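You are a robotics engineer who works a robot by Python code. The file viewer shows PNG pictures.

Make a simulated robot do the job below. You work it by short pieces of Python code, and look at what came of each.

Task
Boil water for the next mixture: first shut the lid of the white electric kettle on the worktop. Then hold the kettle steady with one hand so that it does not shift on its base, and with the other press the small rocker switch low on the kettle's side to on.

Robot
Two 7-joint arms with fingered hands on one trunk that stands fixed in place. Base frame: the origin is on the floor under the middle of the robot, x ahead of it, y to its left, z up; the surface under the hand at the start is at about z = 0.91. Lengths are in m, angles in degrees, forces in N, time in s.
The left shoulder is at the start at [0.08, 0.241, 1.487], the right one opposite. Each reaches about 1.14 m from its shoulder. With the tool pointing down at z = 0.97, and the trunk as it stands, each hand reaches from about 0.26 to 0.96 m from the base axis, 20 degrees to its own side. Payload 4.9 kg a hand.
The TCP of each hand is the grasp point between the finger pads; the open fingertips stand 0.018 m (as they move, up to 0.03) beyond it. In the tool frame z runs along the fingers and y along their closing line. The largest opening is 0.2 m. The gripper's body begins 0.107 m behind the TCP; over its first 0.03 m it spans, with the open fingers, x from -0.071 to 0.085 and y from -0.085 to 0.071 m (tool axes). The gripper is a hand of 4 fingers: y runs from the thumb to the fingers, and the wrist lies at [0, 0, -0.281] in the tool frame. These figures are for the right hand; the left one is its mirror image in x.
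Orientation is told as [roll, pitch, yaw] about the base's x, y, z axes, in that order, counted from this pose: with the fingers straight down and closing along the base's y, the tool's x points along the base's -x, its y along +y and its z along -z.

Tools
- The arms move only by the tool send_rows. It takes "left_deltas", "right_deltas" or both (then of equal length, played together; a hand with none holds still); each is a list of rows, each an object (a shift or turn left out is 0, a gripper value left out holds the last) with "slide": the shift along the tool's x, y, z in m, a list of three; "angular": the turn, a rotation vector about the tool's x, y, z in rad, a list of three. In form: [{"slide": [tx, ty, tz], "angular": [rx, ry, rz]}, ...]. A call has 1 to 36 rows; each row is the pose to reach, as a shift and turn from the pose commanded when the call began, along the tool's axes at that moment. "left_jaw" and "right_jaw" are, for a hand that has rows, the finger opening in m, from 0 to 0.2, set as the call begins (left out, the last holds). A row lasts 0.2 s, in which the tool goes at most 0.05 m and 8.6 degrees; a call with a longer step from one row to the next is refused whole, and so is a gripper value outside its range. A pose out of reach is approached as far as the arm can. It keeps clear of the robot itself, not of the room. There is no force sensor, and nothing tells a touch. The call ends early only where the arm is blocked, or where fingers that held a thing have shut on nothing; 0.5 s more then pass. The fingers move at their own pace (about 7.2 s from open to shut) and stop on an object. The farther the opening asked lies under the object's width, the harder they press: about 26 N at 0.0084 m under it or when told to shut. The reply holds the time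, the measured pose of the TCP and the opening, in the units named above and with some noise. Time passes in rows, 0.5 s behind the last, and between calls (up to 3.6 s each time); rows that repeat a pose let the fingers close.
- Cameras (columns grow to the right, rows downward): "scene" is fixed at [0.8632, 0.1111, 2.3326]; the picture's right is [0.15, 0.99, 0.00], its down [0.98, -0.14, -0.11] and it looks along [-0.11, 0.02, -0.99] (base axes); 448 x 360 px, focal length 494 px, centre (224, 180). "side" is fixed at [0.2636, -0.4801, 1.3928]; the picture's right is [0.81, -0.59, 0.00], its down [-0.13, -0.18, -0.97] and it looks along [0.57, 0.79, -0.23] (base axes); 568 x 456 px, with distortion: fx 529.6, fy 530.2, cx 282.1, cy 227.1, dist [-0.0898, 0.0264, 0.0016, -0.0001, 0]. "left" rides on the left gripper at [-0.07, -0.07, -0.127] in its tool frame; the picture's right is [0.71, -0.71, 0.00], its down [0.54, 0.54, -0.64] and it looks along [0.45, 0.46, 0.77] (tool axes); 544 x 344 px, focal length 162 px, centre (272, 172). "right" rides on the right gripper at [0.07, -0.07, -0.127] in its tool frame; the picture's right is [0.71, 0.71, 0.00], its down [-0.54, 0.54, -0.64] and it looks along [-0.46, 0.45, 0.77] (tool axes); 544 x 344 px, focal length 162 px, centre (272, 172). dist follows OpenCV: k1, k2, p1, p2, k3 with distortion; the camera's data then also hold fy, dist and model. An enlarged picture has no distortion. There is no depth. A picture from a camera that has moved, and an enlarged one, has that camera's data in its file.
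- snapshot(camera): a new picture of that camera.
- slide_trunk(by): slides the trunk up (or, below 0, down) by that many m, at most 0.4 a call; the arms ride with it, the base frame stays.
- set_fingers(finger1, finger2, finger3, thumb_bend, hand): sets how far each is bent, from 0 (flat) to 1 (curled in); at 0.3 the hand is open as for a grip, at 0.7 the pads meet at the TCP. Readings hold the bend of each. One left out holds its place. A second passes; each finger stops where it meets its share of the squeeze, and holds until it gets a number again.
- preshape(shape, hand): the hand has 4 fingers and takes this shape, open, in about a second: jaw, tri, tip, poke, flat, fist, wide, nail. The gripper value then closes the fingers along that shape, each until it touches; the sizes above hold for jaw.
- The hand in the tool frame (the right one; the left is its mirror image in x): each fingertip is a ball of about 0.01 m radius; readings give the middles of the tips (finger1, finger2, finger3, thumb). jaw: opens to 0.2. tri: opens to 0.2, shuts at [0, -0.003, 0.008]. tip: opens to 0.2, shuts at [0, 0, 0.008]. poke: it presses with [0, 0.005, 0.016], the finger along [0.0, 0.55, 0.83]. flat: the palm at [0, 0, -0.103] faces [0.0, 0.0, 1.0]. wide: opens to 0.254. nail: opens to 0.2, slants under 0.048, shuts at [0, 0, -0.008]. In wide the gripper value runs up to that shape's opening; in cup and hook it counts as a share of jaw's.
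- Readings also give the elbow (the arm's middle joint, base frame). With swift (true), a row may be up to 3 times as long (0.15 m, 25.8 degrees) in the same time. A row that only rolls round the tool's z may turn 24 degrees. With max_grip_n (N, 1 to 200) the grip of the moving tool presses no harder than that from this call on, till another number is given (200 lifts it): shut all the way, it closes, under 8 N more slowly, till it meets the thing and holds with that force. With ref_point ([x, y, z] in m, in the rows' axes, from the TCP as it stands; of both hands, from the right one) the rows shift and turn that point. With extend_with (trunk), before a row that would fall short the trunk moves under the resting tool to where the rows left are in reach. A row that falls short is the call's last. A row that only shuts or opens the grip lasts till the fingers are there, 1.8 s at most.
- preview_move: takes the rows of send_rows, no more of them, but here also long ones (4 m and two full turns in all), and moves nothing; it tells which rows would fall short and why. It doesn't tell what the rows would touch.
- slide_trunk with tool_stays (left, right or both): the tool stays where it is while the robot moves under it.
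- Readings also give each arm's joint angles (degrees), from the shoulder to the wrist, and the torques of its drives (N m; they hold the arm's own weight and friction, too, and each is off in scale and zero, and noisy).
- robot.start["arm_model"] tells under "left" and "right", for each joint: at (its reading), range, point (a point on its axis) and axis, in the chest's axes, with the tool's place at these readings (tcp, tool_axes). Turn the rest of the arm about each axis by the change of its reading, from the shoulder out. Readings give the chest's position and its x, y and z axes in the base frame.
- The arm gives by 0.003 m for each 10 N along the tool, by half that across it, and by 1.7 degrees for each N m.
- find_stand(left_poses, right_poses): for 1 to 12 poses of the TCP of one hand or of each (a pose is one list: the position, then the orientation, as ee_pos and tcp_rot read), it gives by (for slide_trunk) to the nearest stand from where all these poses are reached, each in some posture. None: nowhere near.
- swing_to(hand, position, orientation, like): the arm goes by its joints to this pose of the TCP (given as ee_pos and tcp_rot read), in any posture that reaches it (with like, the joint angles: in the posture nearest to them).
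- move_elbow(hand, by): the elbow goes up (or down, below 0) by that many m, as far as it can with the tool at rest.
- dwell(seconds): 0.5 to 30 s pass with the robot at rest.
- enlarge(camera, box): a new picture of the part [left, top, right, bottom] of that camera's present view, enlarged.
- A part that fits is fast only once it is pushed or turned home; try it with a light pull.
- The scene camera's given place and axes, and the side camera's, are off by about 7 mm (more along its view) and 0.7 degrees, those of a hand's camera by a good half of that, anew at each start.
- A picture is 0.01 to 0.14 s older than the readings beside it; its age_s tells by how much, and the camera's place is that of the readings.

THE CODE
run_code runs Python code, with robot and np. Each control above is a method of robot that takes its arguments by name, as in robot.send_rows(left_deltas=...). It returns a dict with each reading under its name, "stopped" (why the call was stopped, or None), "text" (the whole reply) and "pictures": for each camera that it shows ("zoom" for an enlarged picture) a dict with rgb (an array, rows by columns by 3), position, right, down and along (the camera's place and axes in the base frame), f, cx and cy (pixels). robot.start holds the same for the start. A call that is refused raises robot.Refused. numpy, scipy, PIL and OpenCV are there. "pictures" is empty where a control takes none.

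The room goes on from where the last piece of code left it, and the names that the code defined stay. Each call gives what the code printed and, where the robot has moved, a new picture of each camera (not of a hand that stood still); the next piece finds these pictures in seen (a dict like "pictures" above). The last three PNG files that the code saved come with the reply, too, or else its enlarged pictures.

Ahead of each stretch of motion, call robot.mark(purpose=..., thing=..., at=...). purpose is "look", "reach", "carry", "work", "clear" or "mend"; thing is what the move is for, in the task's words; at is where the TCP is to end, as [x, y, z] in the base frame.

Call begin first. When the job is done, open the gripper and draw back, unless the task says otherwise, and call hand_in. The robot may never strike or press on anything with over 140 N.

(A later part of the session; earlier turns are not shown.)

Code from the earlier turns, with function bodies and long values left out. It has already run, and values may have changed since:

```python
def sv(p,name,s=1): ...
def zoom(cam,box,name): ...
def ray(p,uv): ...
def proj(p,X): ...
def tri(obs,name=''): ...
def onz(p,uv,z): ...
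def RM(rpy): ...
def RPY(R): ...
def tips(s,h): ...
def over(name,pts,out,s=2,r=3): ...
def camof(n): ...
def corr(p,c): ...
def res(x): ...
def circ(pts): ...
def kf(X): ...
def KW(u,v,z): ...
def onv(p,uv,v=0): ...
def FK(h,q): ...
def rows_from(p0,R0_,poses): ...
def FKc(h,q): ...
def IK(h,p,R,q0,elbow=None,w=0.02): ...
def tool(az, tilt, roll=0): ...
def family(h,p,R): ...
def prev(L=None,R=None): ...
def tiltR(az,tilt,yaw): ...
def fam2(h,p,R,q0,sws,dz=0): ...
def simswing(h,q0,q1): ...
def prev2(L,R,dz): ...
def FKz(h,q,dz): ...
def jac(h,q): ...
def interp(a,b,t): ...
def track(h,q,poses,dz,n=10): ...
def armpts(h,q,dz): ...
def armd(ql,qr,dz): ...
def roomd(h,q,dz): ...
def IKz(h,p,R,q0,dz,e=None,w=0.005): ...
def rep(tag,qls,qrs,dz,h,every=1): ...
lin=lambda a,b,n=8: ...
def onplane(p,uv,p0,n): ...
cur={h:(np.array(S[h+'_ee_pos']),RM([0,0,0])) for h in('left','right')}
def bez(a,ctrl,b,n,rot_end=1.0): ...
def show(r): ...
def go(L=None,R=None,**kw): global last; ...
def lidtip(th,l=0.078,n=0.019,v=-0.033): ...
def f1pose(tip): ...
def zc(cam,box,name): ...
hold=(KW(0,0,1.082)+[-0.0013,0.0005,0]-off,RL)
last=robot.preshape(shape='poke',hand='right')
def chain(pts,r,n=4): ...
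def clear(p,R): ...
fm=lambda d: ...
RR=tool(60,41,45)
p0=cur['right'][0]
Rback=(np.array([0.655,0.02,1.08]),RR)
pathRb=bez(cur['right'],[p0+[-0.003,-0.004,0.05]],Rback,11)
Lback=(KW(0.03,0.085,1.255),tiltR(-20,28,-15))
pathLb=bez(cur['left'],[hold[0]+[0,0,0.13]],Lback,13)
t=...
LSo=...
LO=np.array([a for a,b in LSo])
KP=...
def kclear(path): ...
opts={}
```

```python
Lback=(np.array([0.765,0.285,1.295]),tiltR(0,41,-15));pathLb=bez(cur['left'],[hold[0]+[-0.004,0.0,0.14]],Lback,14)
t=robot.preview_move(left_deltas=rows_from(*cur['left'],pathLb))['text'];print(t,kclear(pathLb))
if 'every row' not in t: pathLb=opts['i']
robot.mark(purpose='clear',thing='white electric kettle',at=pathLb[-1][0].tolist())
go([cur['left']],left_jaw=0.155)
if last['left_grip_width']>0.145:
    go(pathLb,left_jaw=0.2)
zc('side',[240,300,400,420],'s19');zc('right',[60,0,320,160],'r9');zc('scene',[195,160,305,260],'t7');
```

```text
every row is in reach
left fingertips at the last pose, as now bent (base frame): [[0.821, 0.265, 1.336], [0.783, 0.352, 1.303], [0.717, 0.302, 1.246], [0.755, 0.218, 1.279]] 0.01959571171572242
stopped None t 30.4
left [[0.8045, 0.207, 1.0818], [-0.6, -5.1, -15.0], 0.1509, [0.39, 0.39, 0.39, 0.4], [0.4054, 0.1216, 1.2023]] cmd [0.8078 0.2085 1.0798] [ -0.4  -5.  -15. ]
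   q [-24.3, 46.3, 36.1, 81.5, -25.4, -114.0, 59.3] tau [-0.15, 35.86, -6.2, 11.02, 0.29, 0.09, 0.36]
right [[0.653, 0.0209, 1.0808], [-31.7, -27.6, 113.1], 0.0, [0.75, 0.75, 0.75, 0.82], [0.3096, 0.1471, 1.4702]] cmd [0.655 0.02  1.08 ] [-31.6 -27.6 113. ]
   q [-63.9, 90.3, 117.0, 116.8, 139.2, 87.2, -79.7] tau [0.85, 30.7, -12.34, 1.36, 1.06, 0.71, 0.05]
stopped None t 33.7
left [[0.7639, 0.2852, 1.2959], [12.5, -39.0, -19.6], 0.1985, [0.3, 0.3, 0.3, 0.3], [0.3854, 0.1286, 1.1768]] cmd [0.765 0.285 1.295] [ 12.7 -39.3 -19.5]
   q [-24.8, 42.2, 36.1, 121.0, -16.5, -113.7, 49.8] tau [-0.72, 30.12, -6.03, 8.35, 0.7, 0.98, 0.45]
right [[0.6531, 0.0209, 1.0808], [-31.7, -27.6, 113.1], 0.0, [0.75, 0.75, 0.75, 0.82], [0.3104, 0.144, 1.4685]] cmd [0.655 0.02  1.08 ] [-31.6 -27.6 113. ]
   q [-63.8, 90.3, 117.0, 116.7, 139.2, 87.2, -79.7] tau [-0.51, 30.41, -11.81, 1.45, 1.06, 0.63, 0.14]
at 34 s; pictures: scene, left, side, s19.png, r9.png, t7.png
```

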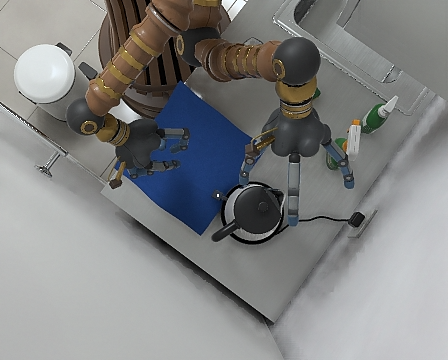

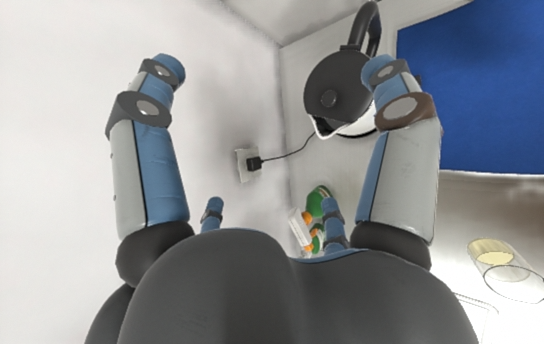

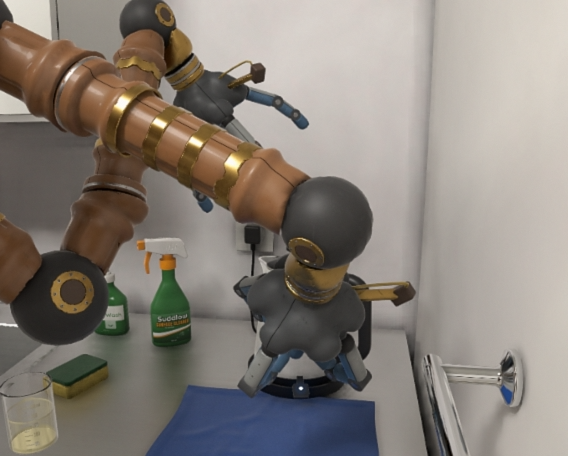

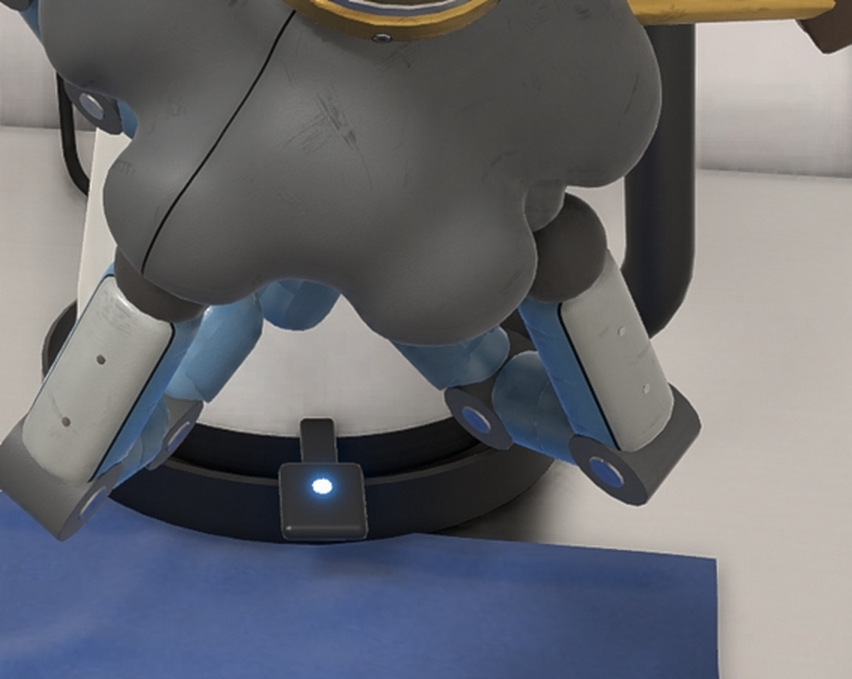

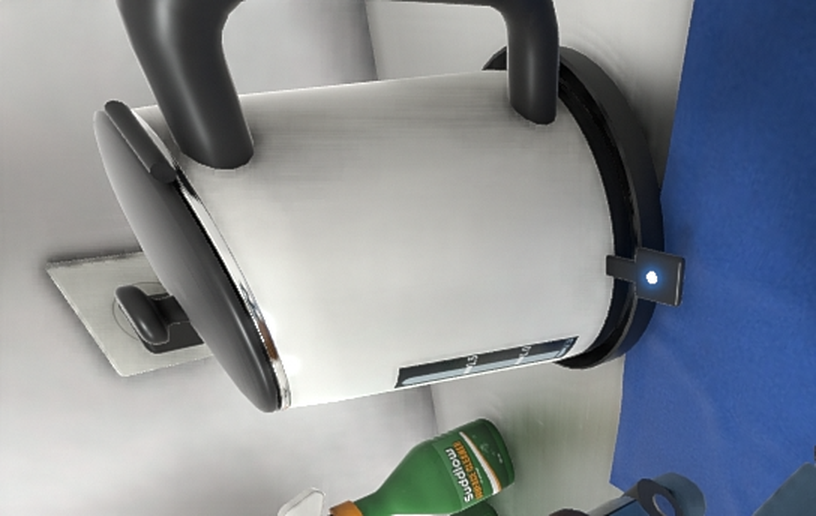

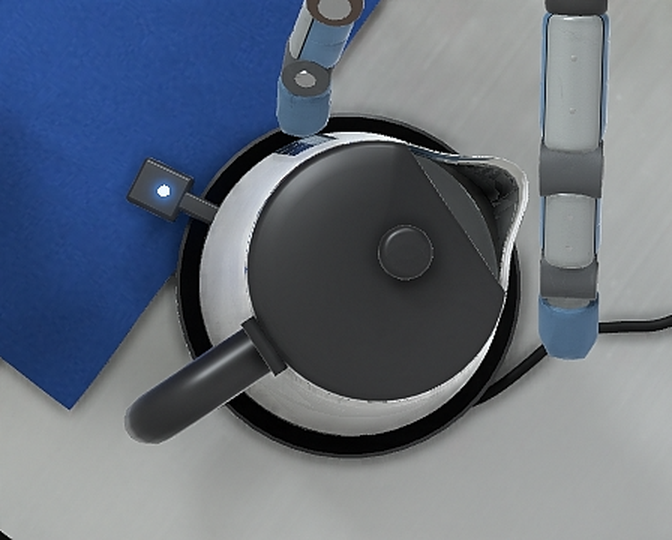

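```python
robot.mark(purpose='clear',thing='small rocker switch',at=cur['right'][0].tolist())
last=robot.preshape(shape='jaw',hand='right');show(last)
zc('scene',[195,160,305,260],'t8');
```

```text
stopped None t 34.6
left [[0.7638, 0.2852, 1.296], [12.5, -39.0, -19.6], 0.1985, [0.3, 0.3, 0.3, 0.3], [0.3854, 0.1286, 1.1768]] cmd [0.765 0.285 1.295] [ 12.7 -39.3 -19.5]
   q [-24.8, 42.2, 36.1, 121.0, -16.6, -113.7, 49.8] tau [-0.58, 29.13, -5.77, 8.2, 0.65, 1.08, 0.37]
right [[0.653, 0.0209, 1.0808], [-31.7, -27.6, 113.1], 0.1945, [0.3, 0.3, 0.3, 0.31], [0.3104, 0.144, 1.4685]] cmd [0.655 0.02  1.08 ] [-31.6 -27.6 113. ]
   q [-63.8, 90.3, 117.0, 116.7, 139.2, 87.2, -79.7] tau [-0.22, 31.08, -12.61, 2.97, 1.14, 0.67, -0.01]
at 35 s; pictures: scene, right, side, t8.png
```

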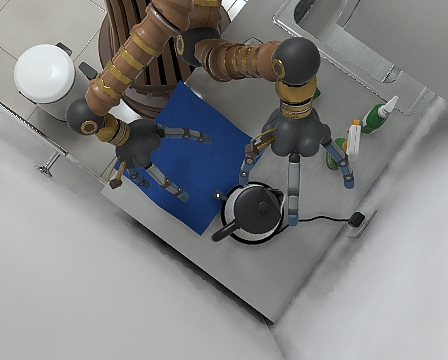

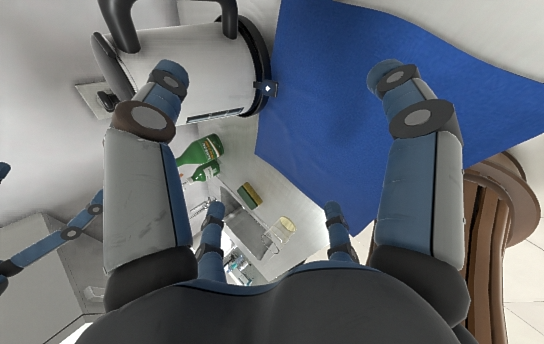

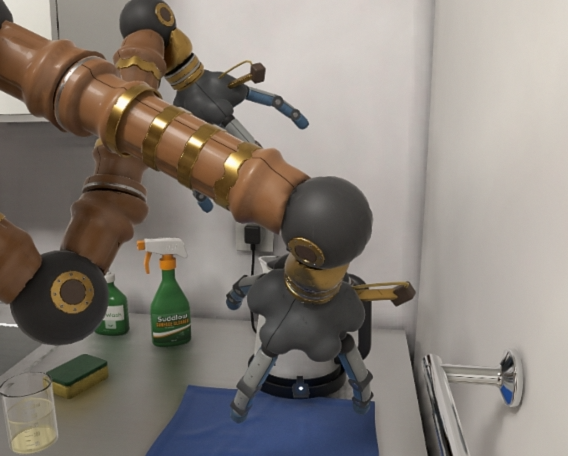

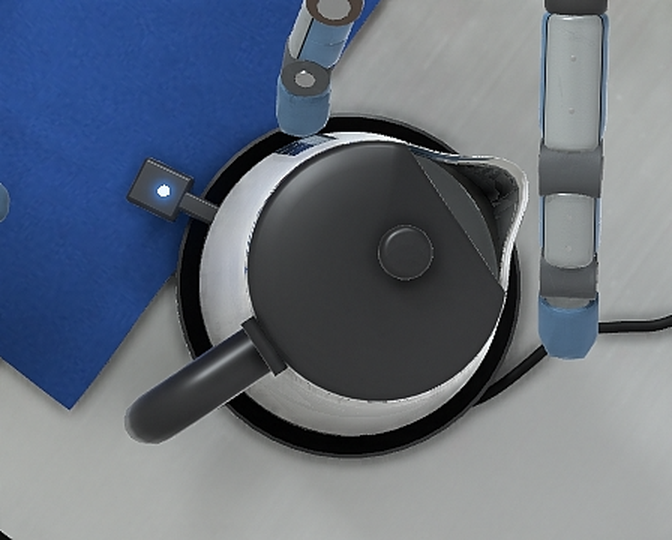

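Request:
hand_in()

```text
Handed in.
```

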